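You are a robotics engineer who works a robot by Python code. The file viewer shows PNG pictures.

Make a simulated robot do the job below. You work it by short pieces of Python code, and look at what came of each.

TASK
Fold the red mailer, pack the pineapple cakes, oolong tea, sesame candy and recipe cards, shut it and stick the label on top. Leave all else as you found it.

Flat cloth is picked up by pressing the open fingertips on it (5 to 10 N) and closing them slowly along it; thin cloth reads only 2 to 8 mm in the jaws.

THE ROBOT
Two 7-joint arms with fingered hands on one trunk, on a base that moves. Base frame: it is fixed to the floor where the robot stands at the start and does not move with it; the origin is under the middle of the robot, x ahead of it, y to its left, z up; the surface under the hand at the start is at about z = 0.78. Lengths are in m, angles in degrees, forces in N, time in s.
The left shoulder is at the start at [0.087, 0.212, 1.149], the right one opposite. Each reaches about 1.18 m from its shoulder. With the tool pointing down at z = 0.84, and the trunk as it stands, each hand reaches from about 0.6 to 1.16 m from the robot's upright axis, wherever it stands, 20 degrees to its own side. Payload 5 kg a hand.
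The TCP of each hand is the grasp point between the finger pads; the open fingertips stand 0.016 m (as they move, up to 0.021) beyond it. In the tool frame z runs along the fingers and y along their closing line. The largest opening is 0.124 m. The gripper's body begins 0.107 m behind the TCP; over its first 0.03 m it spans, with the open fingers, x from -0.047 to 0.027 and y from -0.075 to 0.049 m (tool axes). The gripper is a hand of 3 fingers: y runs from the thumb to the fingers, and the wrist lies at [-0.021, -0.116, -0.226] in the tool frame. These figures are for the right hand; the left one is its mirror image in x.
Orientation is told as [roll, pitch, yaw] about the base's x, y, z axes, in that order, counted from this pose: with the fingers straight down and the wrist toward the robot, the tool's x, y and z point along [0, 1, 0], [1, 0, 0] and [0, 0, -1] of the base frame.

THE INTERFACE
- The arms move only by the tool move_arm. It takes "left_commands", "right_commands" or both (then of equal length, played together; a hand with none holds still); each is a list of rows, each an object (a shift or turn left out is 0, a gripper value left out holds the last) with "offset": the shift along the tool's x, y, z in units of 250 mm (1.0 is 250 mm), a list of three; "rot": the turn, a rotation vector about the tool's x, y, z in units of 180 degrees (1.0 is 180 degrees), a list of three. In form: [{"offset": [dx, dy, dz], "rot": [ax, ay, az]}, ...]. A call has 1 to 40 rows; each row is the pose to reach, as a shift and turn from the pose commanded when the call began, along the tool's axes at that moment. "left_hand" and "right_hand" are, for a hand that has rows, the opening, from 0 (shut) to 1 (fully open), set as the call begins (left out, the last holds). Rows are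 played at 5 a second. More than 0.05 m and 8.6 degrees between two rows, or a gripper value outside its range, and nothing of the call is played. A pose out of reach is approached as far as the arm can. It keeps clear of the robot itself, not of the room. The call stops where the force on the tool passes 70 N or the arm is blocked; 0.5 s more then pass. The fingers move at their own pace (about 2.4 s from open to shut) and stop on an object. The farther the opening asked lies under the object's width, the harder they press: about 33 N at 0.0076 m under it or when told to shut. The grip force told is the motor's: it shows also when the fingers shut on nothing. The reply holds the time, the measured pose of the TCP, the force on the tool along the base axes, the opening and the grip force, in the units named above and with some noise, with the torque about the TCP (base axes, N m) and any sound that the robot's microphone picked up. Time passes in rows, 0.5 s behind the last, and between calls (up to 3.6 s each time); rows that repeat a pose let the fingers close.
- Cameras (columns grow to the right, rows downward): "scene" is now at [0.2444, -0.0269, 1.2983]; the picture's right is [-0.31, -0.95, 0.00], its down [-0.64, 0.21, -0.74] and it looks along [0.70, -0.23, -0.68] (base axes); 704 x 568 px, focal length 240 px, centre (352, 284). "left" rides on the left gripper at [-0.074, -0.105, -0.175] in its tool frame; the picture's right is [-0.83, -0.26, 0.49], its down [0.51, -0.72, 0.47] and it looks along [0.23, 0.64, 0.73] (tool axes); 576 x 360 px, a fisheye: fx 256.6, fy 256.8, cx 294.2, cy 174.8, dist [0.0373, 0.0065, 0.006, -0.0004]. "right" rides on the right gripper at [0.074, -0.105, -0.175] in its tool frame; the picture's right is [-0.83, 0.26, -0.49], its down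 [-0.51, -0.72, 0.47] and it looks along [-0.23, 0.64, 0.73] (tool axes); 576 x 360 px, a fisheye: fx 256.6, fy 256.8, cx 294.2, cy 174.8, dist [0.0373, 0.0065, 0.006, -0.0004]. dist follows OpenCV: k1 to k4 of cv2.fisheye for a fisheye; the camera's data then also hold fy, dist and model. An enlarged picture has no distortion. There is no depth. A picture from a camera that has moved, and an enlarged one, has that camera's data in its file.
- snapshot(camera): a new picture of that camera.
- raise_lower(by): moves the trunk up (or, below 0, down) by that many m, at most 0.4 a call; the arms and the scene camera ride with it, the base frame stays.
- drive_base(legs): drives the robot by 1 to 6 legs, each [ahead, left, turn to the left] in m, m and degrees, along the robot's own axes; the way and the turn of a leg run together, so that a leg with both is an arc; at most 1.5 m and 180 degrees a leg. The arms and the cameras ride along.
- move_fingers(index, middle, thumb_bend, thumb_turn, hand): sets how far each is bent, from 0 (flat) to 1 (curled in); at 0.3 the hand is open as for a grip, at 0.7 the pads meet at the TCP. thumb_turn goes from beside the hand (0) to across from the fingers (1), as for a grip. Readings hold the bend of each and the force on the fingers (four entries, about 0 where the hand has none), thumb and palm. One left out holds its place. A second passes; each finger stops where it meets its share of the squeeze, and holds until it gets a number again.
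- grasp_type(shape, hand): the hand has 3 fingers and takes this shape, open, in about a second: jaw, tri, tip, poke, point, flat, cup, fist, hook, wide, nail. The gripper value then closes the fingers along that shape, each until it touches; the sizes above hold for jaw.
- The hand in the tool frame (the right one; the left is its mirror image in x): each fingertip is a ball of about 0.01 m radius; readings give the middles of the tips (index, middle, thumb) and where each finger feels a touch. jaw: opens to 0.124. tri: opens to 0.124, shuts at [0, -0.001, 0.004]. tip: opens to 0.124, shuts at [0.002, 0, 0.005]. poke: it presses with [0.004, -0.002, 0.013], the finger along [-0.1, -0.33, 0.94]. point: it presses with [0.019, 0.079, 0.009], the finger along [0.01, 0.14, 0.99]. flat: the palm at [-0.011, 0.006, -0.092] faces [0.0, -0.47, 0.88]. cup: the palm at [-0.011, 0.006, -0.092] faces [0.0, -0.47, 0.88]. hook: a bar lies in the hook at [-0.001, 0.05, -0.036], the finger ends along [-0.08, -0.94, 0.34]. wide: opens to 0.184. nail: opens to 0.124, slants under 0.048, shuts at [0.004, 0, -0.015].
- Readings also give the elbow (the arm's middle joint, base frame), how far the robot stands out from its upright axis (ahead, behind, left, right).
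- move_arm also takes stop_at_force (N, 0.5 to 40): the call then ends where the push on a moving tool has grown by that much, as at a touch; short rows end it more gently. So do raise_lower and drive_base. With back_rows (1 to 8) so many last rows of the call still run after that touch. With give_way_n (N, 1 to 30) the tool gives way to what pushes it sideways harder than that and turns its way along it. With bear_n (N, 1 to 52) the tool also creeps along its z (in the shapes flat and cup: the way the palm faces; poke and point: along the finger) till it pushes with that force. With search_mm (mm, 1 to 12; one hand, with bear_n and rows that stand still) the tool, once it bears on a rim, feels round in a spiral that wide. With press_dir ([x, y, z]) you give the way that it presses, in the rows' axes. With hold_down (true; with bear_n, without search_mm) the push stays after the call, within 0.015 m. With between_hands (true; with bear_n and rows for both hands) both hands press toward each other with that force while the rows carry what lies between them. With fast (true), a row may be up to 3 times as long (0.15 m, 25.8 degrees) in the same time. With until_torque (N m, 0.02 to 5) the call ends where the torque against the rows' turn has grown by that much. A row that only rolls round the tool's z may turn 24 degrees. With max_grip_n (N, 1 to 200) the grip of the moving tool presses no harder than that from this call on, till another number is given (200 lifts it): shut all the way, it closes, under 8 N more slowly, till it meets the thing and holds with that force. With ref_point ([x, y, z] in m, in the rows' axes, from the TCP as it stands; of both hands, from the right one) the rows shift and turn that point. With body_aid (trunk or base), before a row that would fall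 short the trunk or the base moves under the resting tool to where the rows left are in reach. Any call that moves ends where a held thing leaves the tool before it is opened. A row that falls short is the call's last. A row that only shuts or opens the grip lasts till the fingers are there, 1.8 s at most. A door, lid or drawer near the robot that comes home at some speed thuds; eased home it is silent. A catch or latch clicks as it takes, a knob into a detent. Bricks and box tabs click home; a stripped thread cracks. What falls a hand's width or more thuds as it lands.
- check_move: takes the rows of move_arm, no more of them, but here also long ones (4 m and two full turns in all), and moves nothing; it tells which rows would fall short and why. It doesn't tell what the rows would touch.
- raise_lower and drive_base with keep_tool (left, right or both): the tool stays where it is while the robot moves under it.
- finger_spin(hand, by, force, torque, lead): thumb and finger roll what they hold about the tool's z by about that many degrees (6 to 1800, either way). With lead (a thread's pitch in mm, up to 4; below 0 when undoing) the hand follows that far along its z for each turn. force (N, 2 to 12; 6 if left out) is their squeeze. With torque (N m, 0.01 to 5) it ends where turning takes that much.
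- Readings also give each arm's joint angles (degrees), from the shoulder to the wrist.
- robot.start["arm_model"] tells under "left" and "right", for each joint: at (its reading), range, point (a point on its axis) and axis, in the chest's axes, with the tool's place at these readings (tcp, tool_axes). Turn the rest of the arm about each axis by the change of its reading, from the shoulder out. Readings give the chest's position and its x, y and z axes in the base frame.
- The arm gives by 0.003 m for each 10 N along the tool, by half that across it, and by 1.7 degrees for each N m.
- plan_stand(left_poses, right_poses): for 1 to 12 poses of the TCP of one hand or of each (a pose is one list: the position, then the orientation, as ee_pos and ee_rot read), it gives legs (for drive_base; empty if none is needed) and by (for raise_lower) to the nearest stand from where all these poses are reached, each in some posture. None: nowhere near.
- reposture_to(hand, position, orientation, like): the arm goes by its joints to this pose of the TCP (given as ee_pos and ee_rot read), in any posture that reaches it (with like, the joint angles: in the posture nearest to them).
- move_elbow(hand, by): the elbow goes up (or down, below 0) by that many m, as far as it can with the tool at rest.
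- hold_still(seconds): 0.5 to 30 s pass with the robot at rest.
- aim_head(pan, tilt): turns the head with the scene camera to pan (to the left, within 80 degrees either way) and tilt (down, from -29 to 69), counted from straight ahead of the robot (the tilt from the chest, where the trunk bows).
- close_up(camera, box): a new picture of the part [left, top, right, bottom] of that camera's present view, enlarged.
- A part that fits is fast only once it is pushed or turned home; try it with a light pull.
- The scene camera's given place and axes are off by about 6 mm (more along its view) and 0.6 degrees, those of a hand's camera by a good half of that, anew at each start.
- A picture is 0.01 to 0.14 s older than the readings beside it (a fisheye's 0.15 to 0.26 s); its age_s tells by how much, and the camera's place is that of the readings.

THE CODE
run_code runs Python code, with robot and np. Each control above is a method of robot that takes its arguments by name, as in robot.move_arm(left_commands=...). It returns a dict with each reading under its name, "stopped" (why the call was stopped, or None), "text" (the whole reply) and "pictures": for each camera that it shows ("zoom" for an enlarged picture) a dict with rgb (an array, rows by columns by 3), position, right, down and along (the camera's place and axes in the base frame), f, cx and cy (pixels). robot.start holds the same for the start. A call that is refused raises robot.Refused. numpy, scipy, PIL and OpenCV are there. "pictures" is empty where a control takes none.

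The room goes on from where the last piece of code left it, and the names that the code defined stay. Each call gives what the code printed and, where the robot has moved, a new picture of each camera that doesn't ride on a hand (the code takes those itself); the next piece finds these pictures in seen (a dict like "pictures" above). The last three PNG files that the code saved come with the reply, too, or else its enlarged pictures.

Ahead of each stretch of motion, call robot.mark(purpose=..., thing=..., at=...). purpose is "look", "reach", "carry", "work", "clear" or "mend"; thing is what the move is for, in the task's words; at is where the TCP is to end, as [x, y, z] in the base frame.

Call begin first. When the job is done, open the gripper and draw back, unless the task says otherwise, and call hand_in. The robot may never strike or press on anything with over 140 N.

Request:
begin()

```text
The code runs in /workdir/runs/start0.
time_s: 0.0
left_ee_pos: [0.6701, 0.1333, 0.9148]
left_ee_rot: [0.0, 0.0, 0.0]
left_ft_force: [1.1, -0.1, -0.2]
left_ft_torque: [0.0, 0.02, -0.03]
left_finger_gap: 0.1236
left_gripper_force: 0.1
left_shape: jaw
left_bend: [0.3, 0.3, 0.3, 0.97]
left_finger forces: [0.0, 0.0, 0.1, 0.0, 0.1, 0.1]
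left_fingertips: [[-0.0089, 0.0714, 0.0038], [0.0158, 0.071, 0.0051], [0.0002, -0.0723, 0.0016]]
left_joint angles: [81.2, 39.7, -41.5, 127.9, 38.2, -104.5, 55.2]
left_elbow: [0.3884, 0.4968, 0.9154]
right_ee_pos: [0.6804, -0.4101, 0.9426]
right_ee_rot: [0.0, 0.0, 0.1]
right_ft_force: [-0.1, 0.0, -0.5]
right_ft_torque: [-0.01, 0.04, 0.03]
right_finger_gap: 0.1236
right_gripper_force: 0.0
right_shape: jaw
right_bend: [0.3, 0.3, 0.3, 0.97]
right_finger forces: [0.0, 0.1, 0.0, 0.0, 0.0, 0.0]
right_fingertips: [[0.0087, 0.071, 0.0033], [-0.0154, 0.0724, 0.0051], [-0.0001, -0.0715, 0.0015]]
right_joint angles: [10.4, 121.2, 7.5, 119.6, 72.9, -34.6, 58.2]
right_elbow: [0.2184, -0.6195, 1.3664]
trunk travel left (down, up): [-0.342, 0.222]
robot x, y, heading: [0.001, -0.0009, 0.0]
stands out: [0.776, 0.286, 0.592, 0.715]
chest position: [0.07, 0.0008, 1.1611]
chest axes: [[0.8389, 0.0, -0.5442], [0.0, 1.0, 0.0], [0.5442, 0.0, 0.8389]]
head pan, tilt: [-17.9, 42.6]
at 0 s; pictures: scene
```

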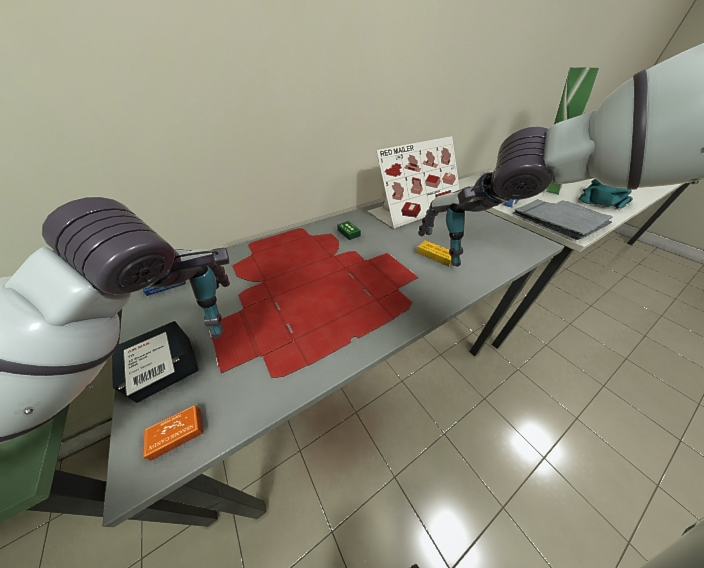

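```python
import numpy as np, cv2, json
from PIL import Image
print(robot.start.keys())
print({k:v for k,v in robot.start['pictures']['scene'].items() if k!='rgb'})
print(robot.start['arm_model'])
def sv(name,p): Image.fromarray(p['rgb']).save(name)
r=robot.close_up(camera='scene',box=[365,125,475,235]); print(r['pictures'].keys()); print(r['text']); sv('a.png',r['pictures']['zoom']); print(r['pictures']['zoom']['rgb'].shape)
r=robot.close_up(camera='scene',box=[200,210,430,390]); sv('b.png',r['pictures']['zoom'])
r=robot.close_up(camera='scene',box=[100,270,250,470]); sv('c.png',r['pictures']['zoom'])
```

```text
dict_keys(['stopped', 'text', 'time_s', 'left_ee_pos', 'left_ee_rot', 'left_ft_force', 'left_ft_torque', 'left_finger_gap', 'left_gripper_force', 'left_shape', 'left_bend', 'left_finger forces', 'left_fingertips', 'left_joint angles', 'left_elbow', 'right_ee_pos', 'right_ee_rot', 'right_ft_force', 'right_ft_torque', 'right_finger_gap', 'right_gripper_force', 'right_shape', 'right_bend', 'right_finger forces', 'right_fingertips', 'right_joint angles', 'right_elbow', 'trunk travel left (down, up)', 'robot x, y, heading', 'stands out', 'chest position', 'chest axes', 'head pan, tilt', 'pictures', 'arm_model'])
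{'position': array([ 0.2444, -0.0269,  1.2983]), 'right': array([-0.3076, -0.9515,  0.    ]), 'down': array([-0.6435,  0.208 , -0.7367]), 'along': array([ 0.7009, -0.2266, -0.6763]), 'f': 239.7, 'cx': 352.0, 'cy': 284.0, 'age_s': 0.103}
{'left': {'at': [81.17, 39.72, -41.52, 127.92, 38.15, -104.51, 55.2], 'range': [[-66.0, 170.0], [-23.0, 147.0], [-147.0, 147.0], [2.0, 144.0], [-164.0, 164.0], [-115.0, 115.0], [-172.0, 172.0]], 'point': [[0.02, 0.1279, 0.0], [0.02, 0.2117, 0.0], [0.1291, 0.3034, -0.0169], [0.4027, 0.4992, -0.0322], [0.4295, 0.3937, 0.0648], [0.4157, 0.155, 0.2464], [0.4674, 0.155, 0.2276]], 'axis': [[0.0, -1.0, 0.0], [0.1535, 0.0, 0.9882], [-0.76, -0.6391, 0.118], [0.3711, -0.5759, -0.7285], [0.0461, 0.795, -0.6049], [-0.2812, -0.5708, -0.7715], [-0.9395, -0.0001, 0.3425]], 'slides': [False, False, False, False, False, False, False], 'tcp': [0.6356, 0.1336, 0.1203], 'tool_axes': [[-0.0001, 1.0, 0.0], [0.8389, 0.0001, 0.5442], [0.5442, 0.0, -0.8389]]}, 'right': {'at': [10.42, 121.16, 7.54, 119.65, 72.9, -34.61, 58.16], 'range': [[-66.0, 170.0], [-23.0, 147.0], [-147.0, 147.0], [2.0, 144.0], [-164.0, 164.0], [-115.0, 115.0], [-172.0, 172.0]], 'point': [[0.02, -0.128, 0.0], [0.02, -0.2117, 0.0], [0.0066, -0.3345, 0.073], [0.0095, -0.6187, 0.2539], [0.1473, -0.576, 0.2749], [0.4104, -0.4312, 0.2749], [0.4621, -0.4312, 0.2561]], 'axis': [[0.0, -1.0, 0.0], [-0.9835, 0.0, -0.1808], [-0.0936, -0.8557, 0.5089], [-0.2825, 0.513, 0.8106], [0.876, 0.4823, 0.0001], [0.2906, -0.5279, 0.798], [0.9396, -0.0001, -0.3422]], 'slides': [False, False, False, False, False, False, False], 'tcp': [0.6303, -0.4099, 0.1488], 'tool_axes': [[0.0003, 1.0, 0.0003], [0.8388, -0.0004, 0.5445], [0.5445, 0.0001, -0.8388]]}}
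dict_keys(['zoom'])
5.16 times; it has an f, cx and cy of its own
(568, 704, 3)
at 0 s; pictures: a.png, b.png, c.png
```

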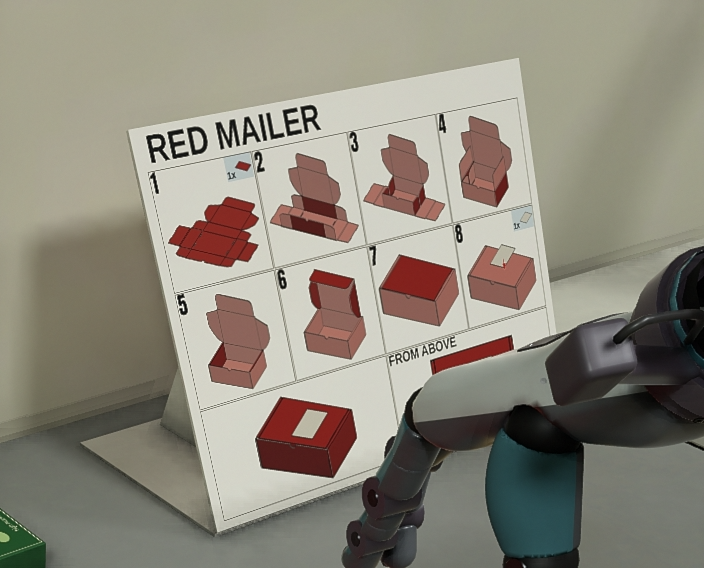

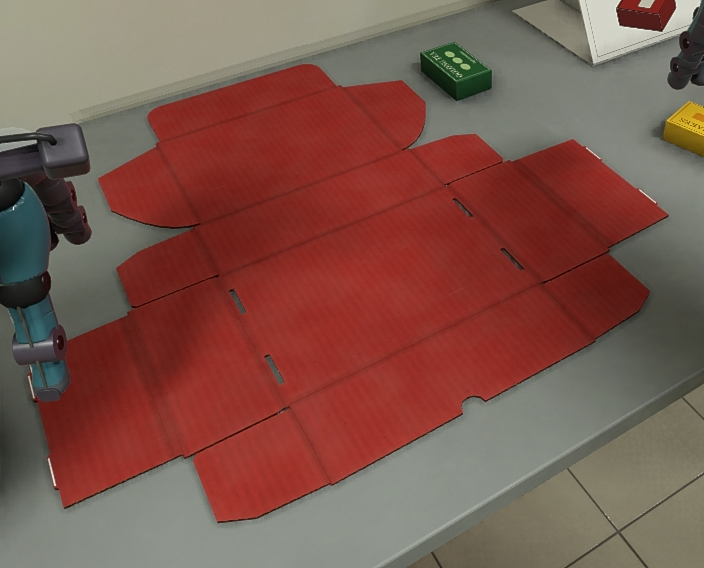

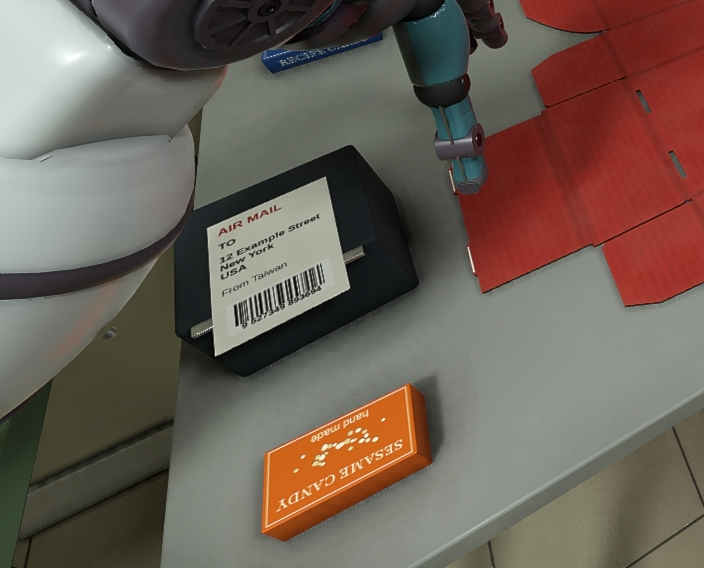

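```python
r=robot.close_up(camera='scene',box=[380,140,460,205]); z=r['pictures']['zoom']
im=Image.fromarray(z['rgb']).resize((1408,1136),Image.LANCZOS); im.save('a.png')
r=robot.snapshot(camera='left'); L0=r['pictures']['left']; Image.fromarray(L0['rgb']).resize((1152,720),Image.LANCZOS).save('b.png')
r=robot.snapshot(camera='right'); R0=r['pictures']['right']; Image.fromarray(R0['rgb']).resize((1152,720),Image.LANCZOS).save('c.png')
print({k:v for k,v in L0.items() if k!='rgb'})
print({k:v for k,v in R0.items() if k!='rgb'})
```

```text
{'position': array([0.564 , 0.0605, 1.0889]), 'right': array([-0.2626, -0.8296, -0.4927]), 'down': array([-0.7226,  0.5075, -0.4694]), 'along': array([ 0.6395,  0.2328, -0.7327]), 'f': 256.6, 'cx': 294.2, 'cy': 174.8, 'fy': 256.8, 'dist': array([ 0.0373,  0.0065,  0.006 , -0.0004]), 'model': 'fisheye', 'age_s': 0.176}
{'position': array([ 0.5754, -0.3375,  1.1173]), 'right': array([ 0.2623, -0.8302,  0.4919]), 'down': array([-0.7225, -0.5069, -0.4701]), 'along': array([ 0.6396, -0.232 , -0.7328]), 'f': 256.6, 'cx': 294.2, 'cy': 174.8, 'fy': 256.8, 'dist': array([ 0.0373,  0.0065,  0.006 , -0.0004]), 'model': 'fisheye', 'age_s': 0.217}
at 0 s; pictures: a.png, b.png, c.png
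```

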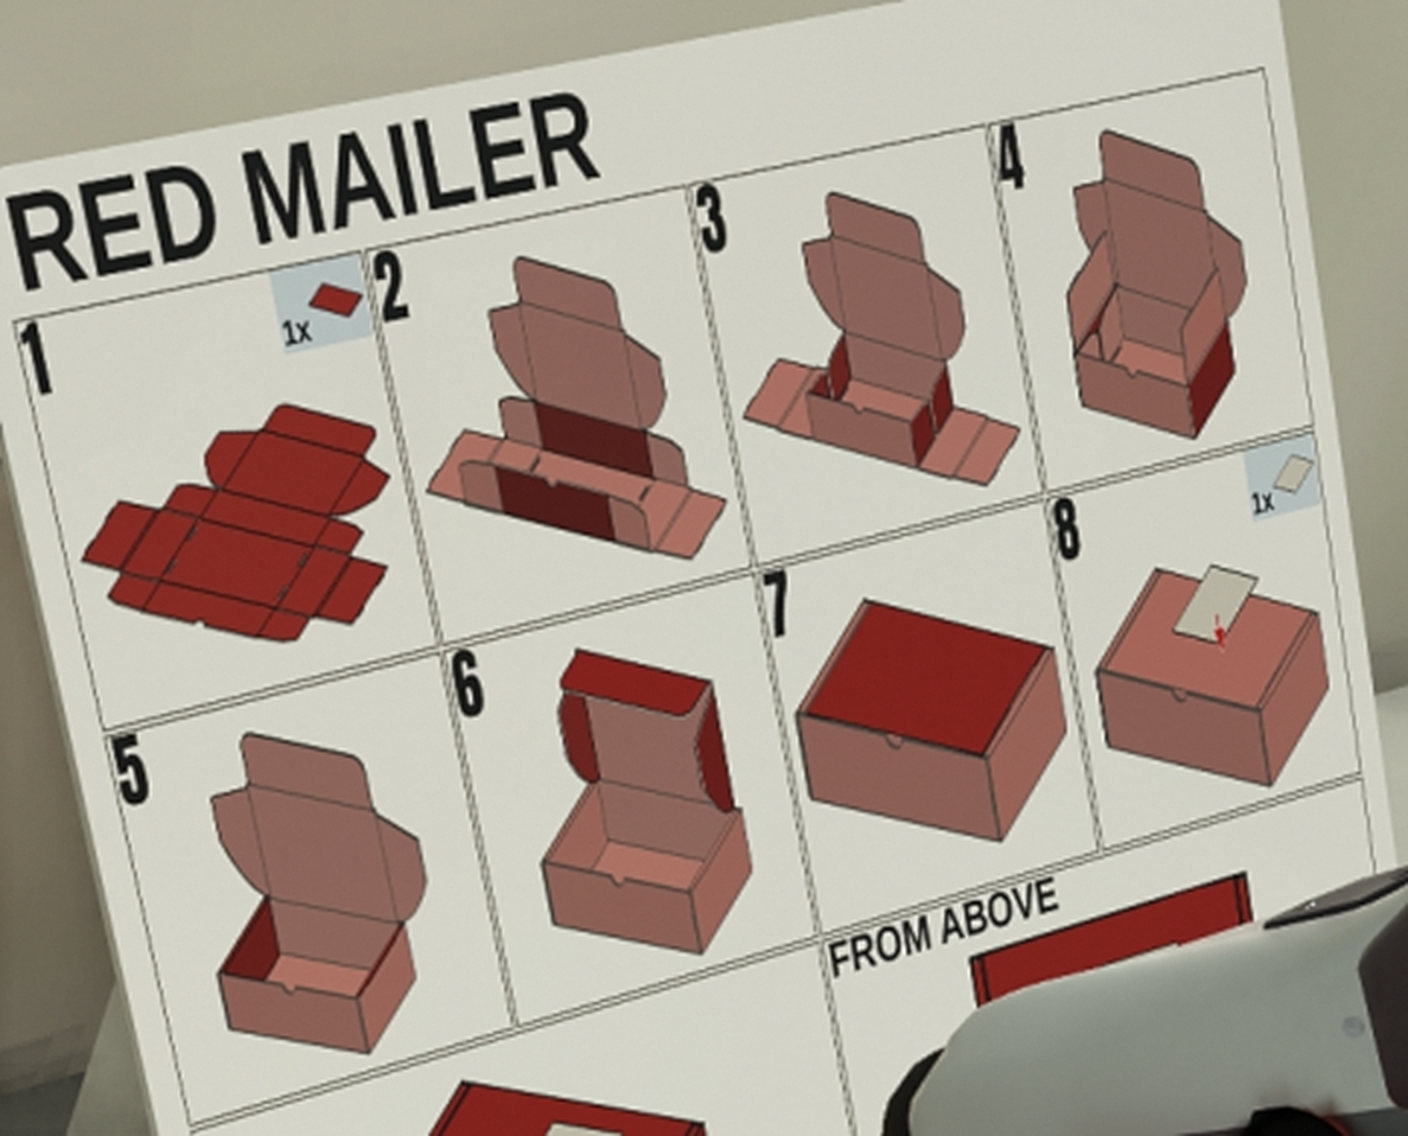

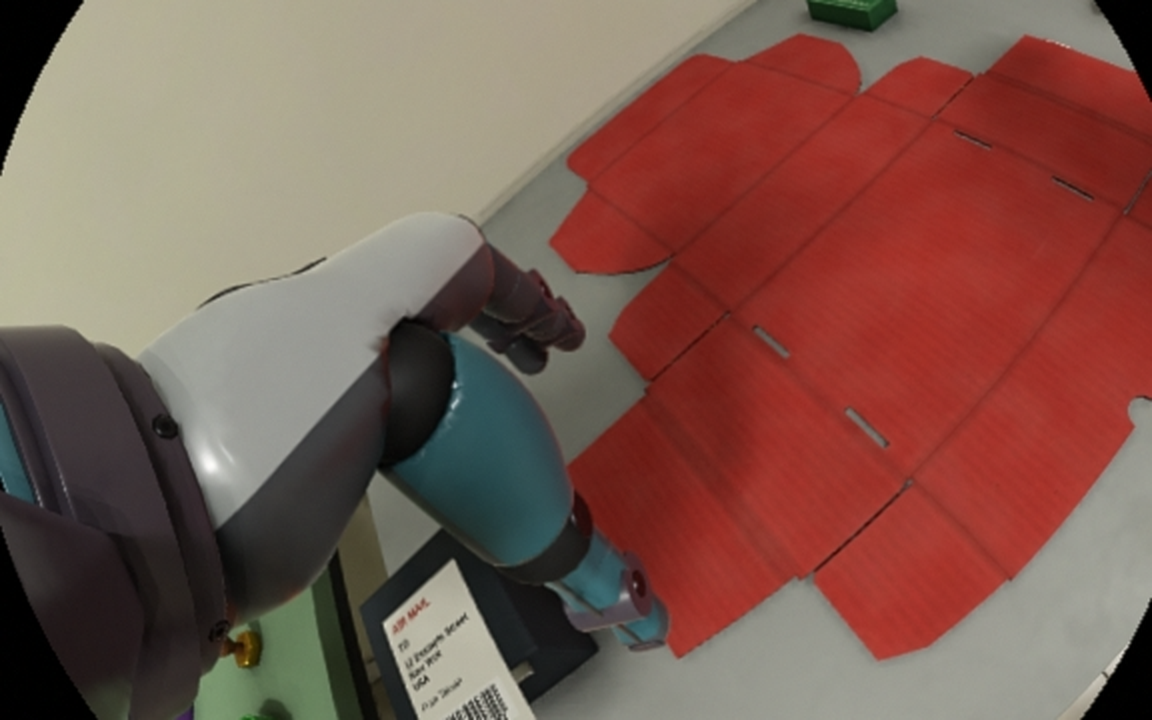

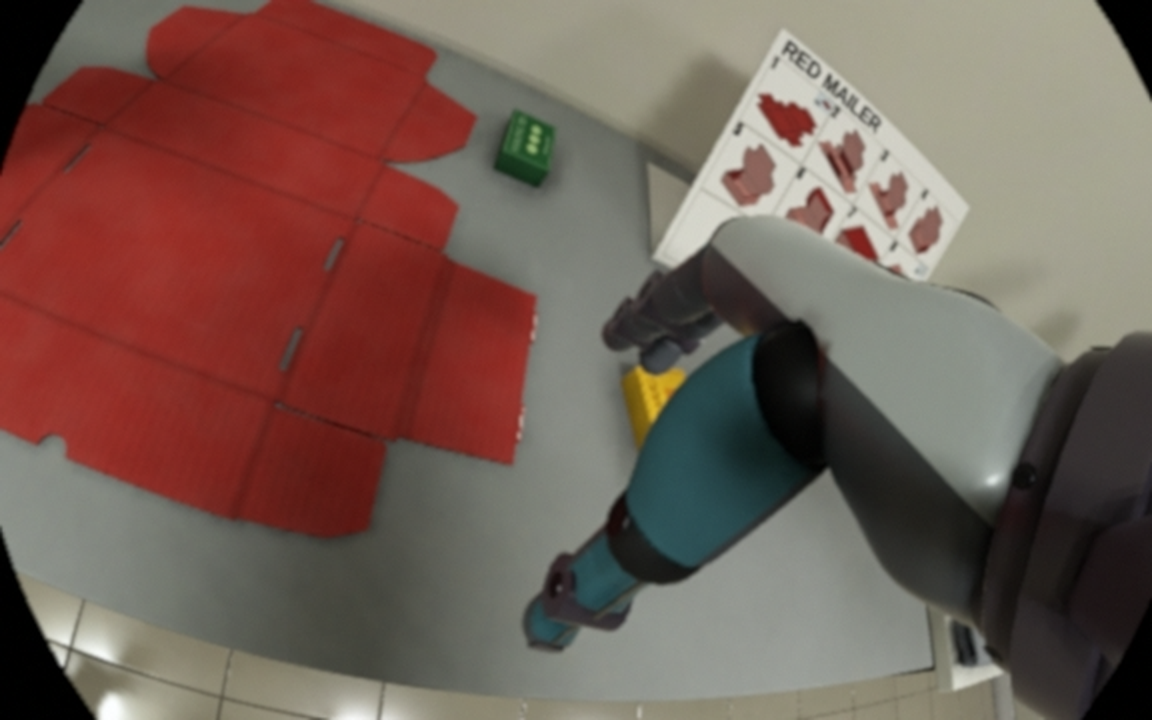

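```python
from scipy.spatial.transform import Rotation as Rot, Slerp
def proj(p,P):
    P=np.asarray(P,float); d=P-p['position']
    x=d@p['right']; y=d@p['down']; z=d@p['along']
    if p.get('model')=='fisheye':
        r=np.hypot(x,y)+1e-12; th=np.arctan2(r,z); k=p['dist']
        td=th*(1+k[0]*th**2+k[1]*th**4+k[2]*th**6+k[3]*th**8)
        return np.stack([p['cx']+p['f']*td*x/r,p['cy']+p['fy']*td*y/r],-1)
    z=np.where(z>1e-3,z,1e-3)
    return np.stack([p['cx']+p['f']*x/z,p['cy']+p['f']*y/z],-1)
def ray(p,u,v):
    if p.get('model')=='fisheye':
        a=(u-p['cx'])/p['f']; b=(v-p['cy'])/p['fy']; td=np.hypot(a,b)+1e-12; k=p['dist']; th=td
        for _ in range(20): th=td/(1+k[0]*th**2+k[1]*th**4+k[2]*th**6+k[3]*th**8)
        d=np.sin(th)*(a/td*p['right']+b/td*p['down'])+np.cos(th)*p['along']
    else:
        d=(u-p['cx'])/p['f']*p['right']+(v-p['cy'])/p['f']*p['down']+p['along']
    return d/np.linalg.norm(d)
def hit(p,u,v,z):
    d=ray(p,u,v); t=(z-p['position'][2])/d[2]; return p['position']+t*d
def tri(obs):
    A=np.zeros((3,3)); b=np.zeros(3)
    for p,u,v in obs:
        d=ray(p,u,v); M=np.eye(3)-np.outer(d,d); A+=M; b+=M@p['position']
    X=np.linalg.solve(A,b)
    return X,[float(np.linalg.norm(np.cross(X-p['position'],ray(p,u,v)))) for p,u,v in obs]
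def ortho(p,z,xr,yr,s=0.001,grid=0.05):
    xs=np.arange(xr[1],xr[0],-s); ys=np.arange(yr[1],yr[0],-s)
    X,Y=np.meshgrid(xs,ys,indexing='ij'); P=np.stack([X,Y,np.full_like(X,z)],-1)
    uv=proj(p,P).astype(np.float32)
    im=cv2.remap(p['rgb'],uv[...,0],uv[...,1],cv2.INTER_CUBIC)
    if grid:
        im=im.copy()
        for x in np.arange(np.ceil(xr[0]/grid)*grid,xr[1],grid):
            r=int(round((xr[1]-x)/s)); im[max(0,min(r,im.shape[0]-1)),::4]=(255,255,0); cv2.putText(im,'%.2f'%x,(0,r-2),0,0.4,(0,255,255),1)
        for y in np.arange(np.ceil(yr[0]/grid)*grid,yr[1],grid):
            c=int(round((yr[1]-y)/s)); im[::4,max(0,min(c,im.shape[1]-1))]=(255,255,0); cv2.putText(im,'%.2f'%y,(c+2,12),0,0.4,(0,255,255),1)
    return im
def save(n,im): Image.fromarray(im).save(n)
def zoom(box,cam='scene'): return robot.close_up(camera=cam,box=[int(b) for b in box])['pictures']['zoom']
S0=robot.start['pictures']['scene']
Z0=zoom([200,210,430,390])
save('a.png',ortho(Z0,0.78,(0.45,1.1),(-0.5,0.3),0.0007))
save('b.png',ortho(L0,0.78,(0.45,1.1),(-0.5,0.3),0.0007))
Zall=zoom([90,150,570,540])
save('c.png',ortho(Zall,0.78,(0.35,1.2),(-0.9,0.5),0.001,0.1))
```

```text
at 0 s; pictures: a.png, b.png, c.png
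```

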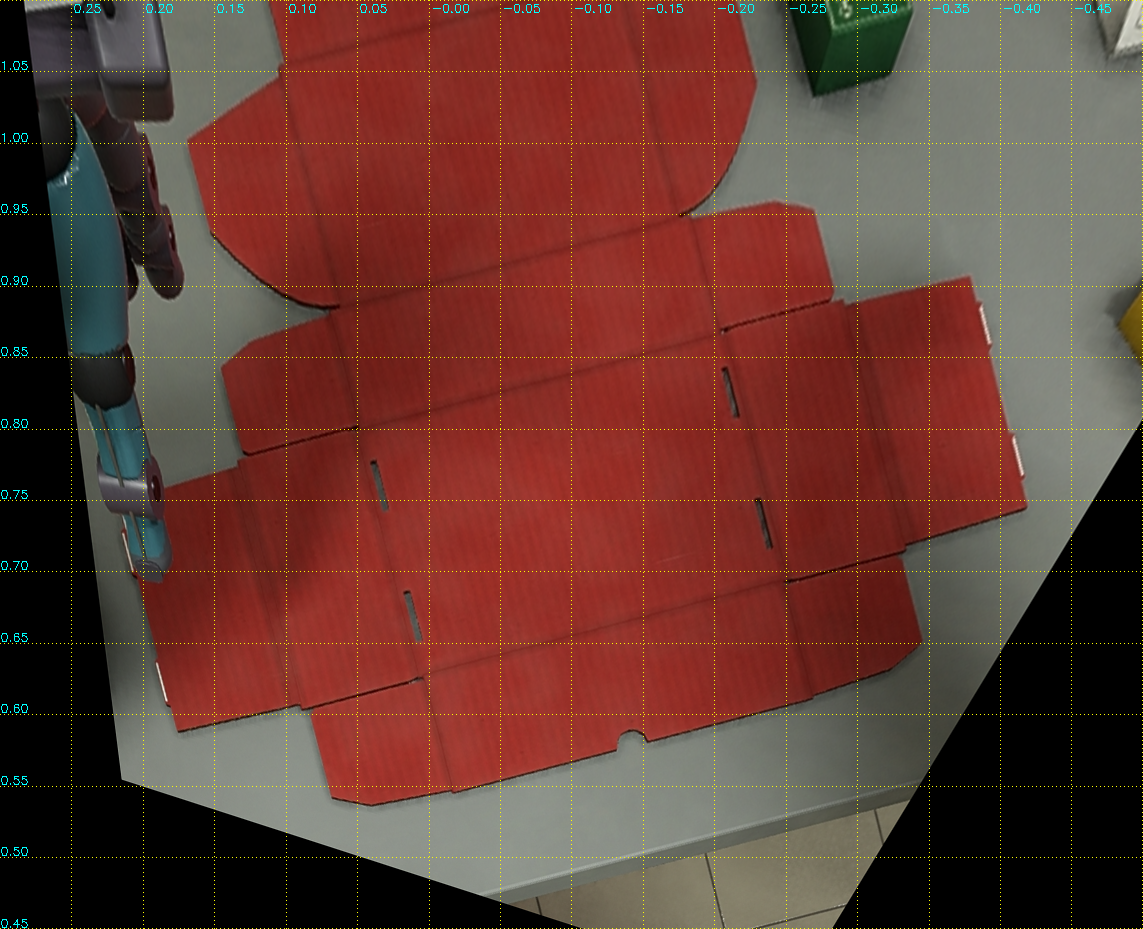

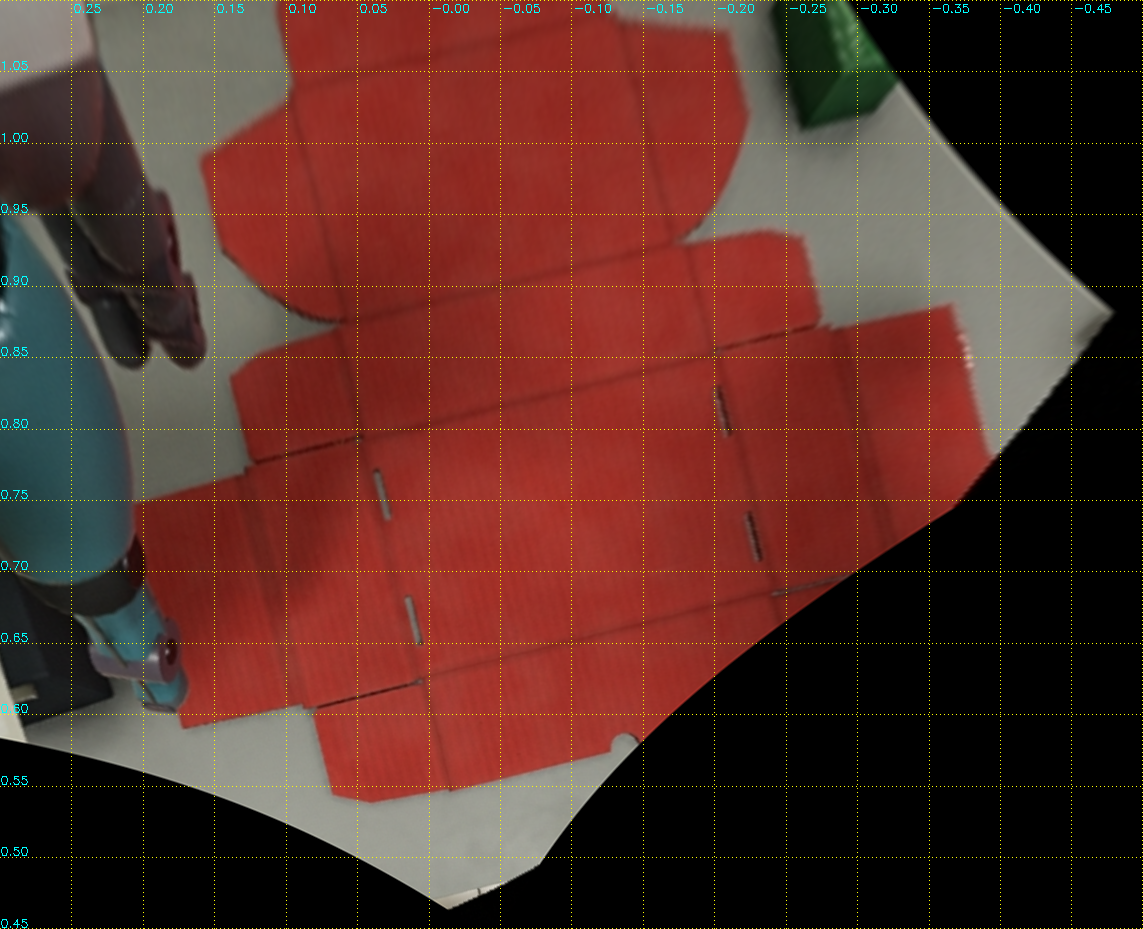

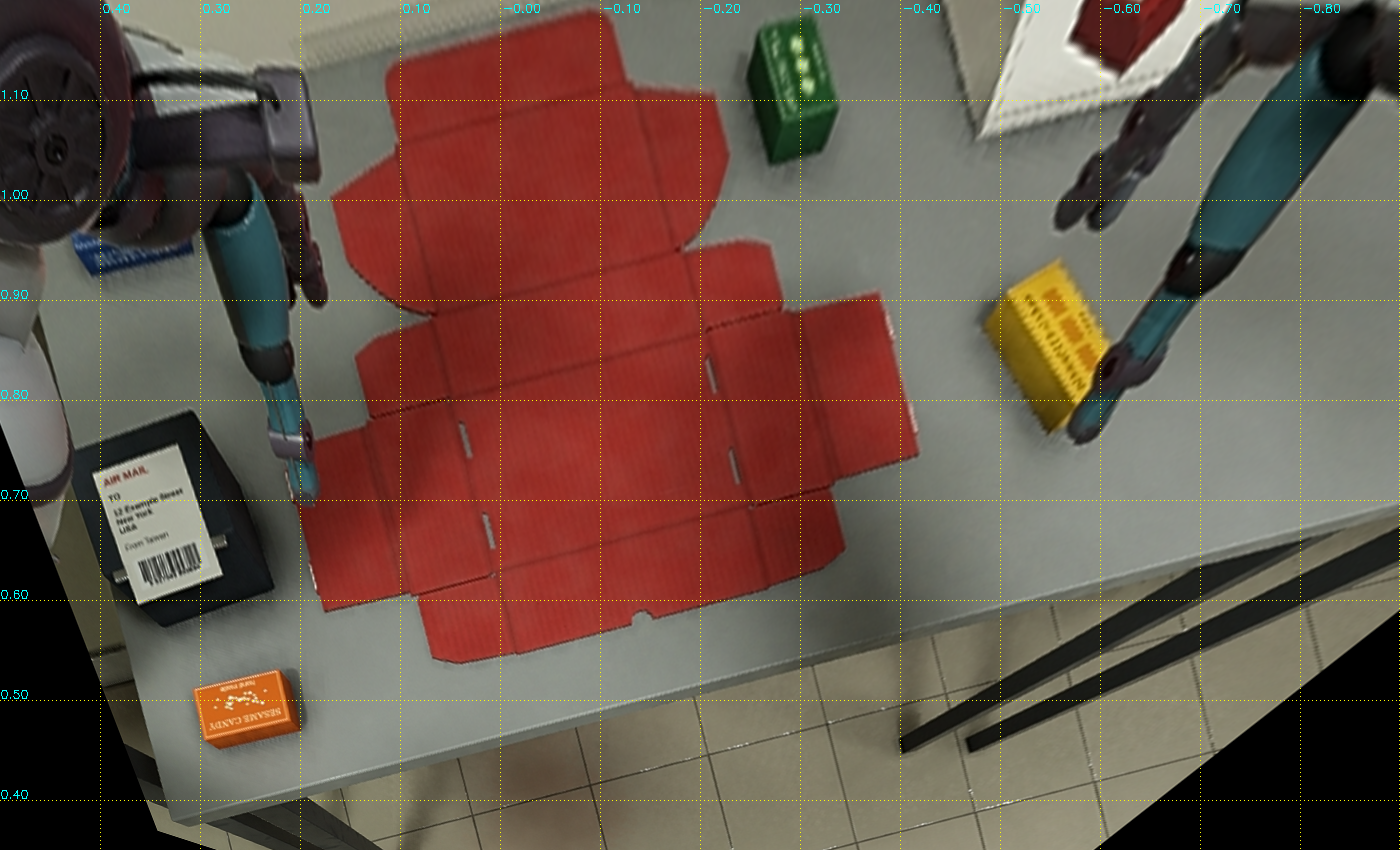

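```python
Za=zoom([205,305,315,395]); Zb=zoom([330,240,430,330]); Zc=zoom([220,215,350,315])
save('a.png',cv2.resize(Za['rgb'],None,fx=1.6,fy=1.6,interpolation=cv2.INTER_CUBIC))
save('b.png',cv2.resize(Zb['rgb'],None,fx=1.6,fy=1.6,interpolation=cv2.INTER_CUBIC))
save('c.png',cv2.resize(Zc['rgb'],None,fx=1.6,fy=1.6,interpolation=cv2.INTER_CUBIC))
```

```text
at 0 s; pictures: a.png, b.png, c.png
```

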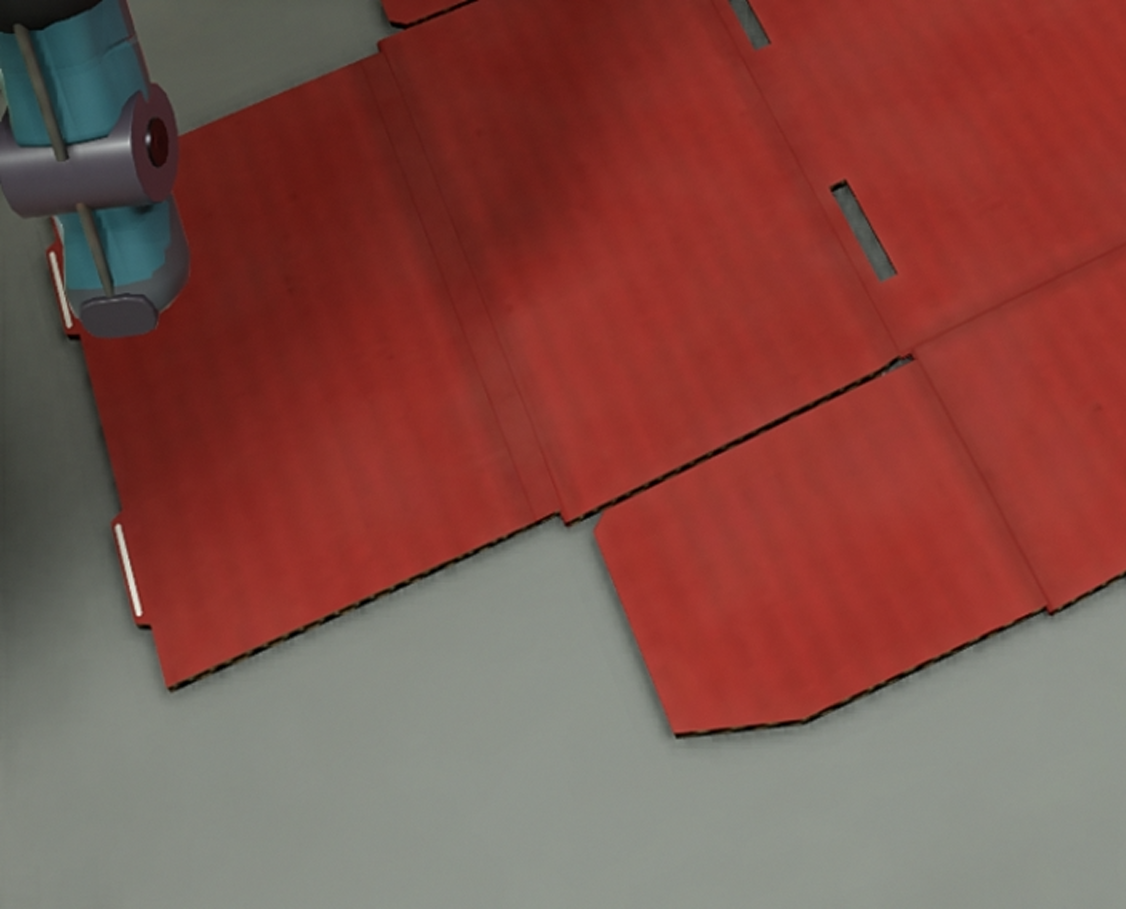

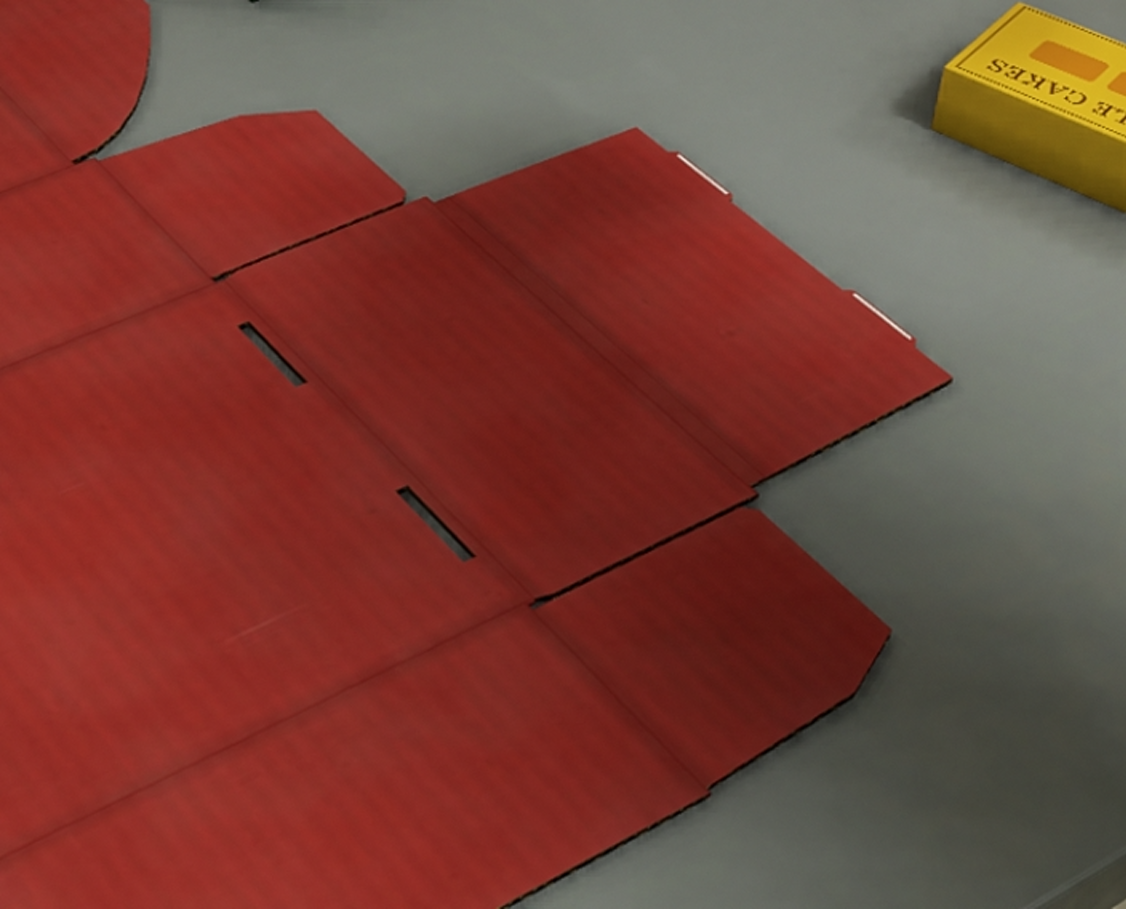

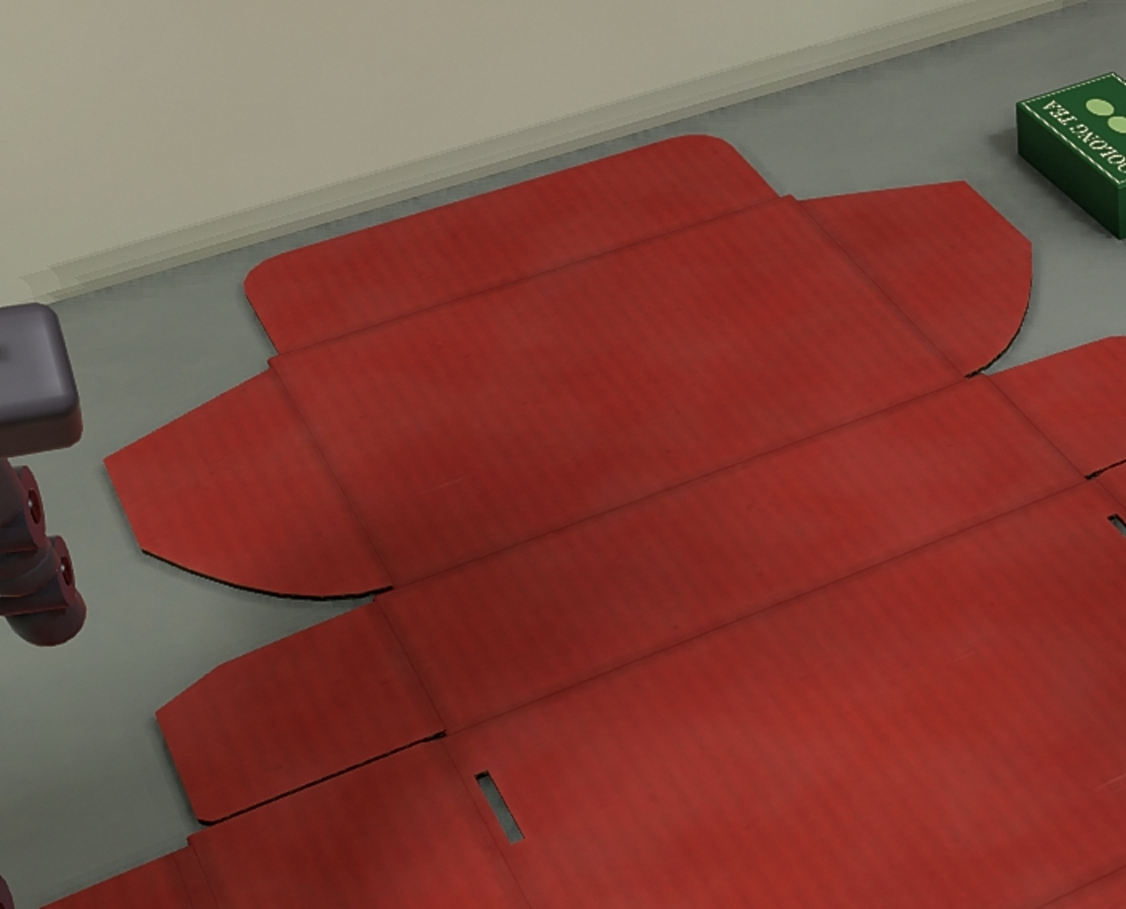

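```python
ZL=zoom([300,100,540,340],'left'); ZR=zoom([60,60,300,290],'right')
print(ZL['rgb'].shape, {k:v for k,v in ZL.items() if k!='rgb'})
save('a.png',ortho(ZL,0.78,(0.5,1.0),(-0.45,0.25),0.0005,0))
save('b.png',ortho(ZR,0.78,(0.5,1.0),(-0.45,0.25),0.0005,0))
save('c.png',ortho(Z0,0.78,(0.5,1.0),(-0.45,0.25),0.0005,0))
```

```text
(576, 576, 3) {'position': array([0.564 , 0.0605, 1.0889]), 'right': array([-0.2626, -0.8296, -0.4927]), 'down': array([-0.7226,  0.5075, -0.4694]), 'along': array([ 0.6395,  0.2328, -0.7327]), 'f': 370.6, 'cx': -8.7, 'cy': 168.3, 'age_s': 0.176}
at 0 s; pictures: a.png, b.png, c.png
```

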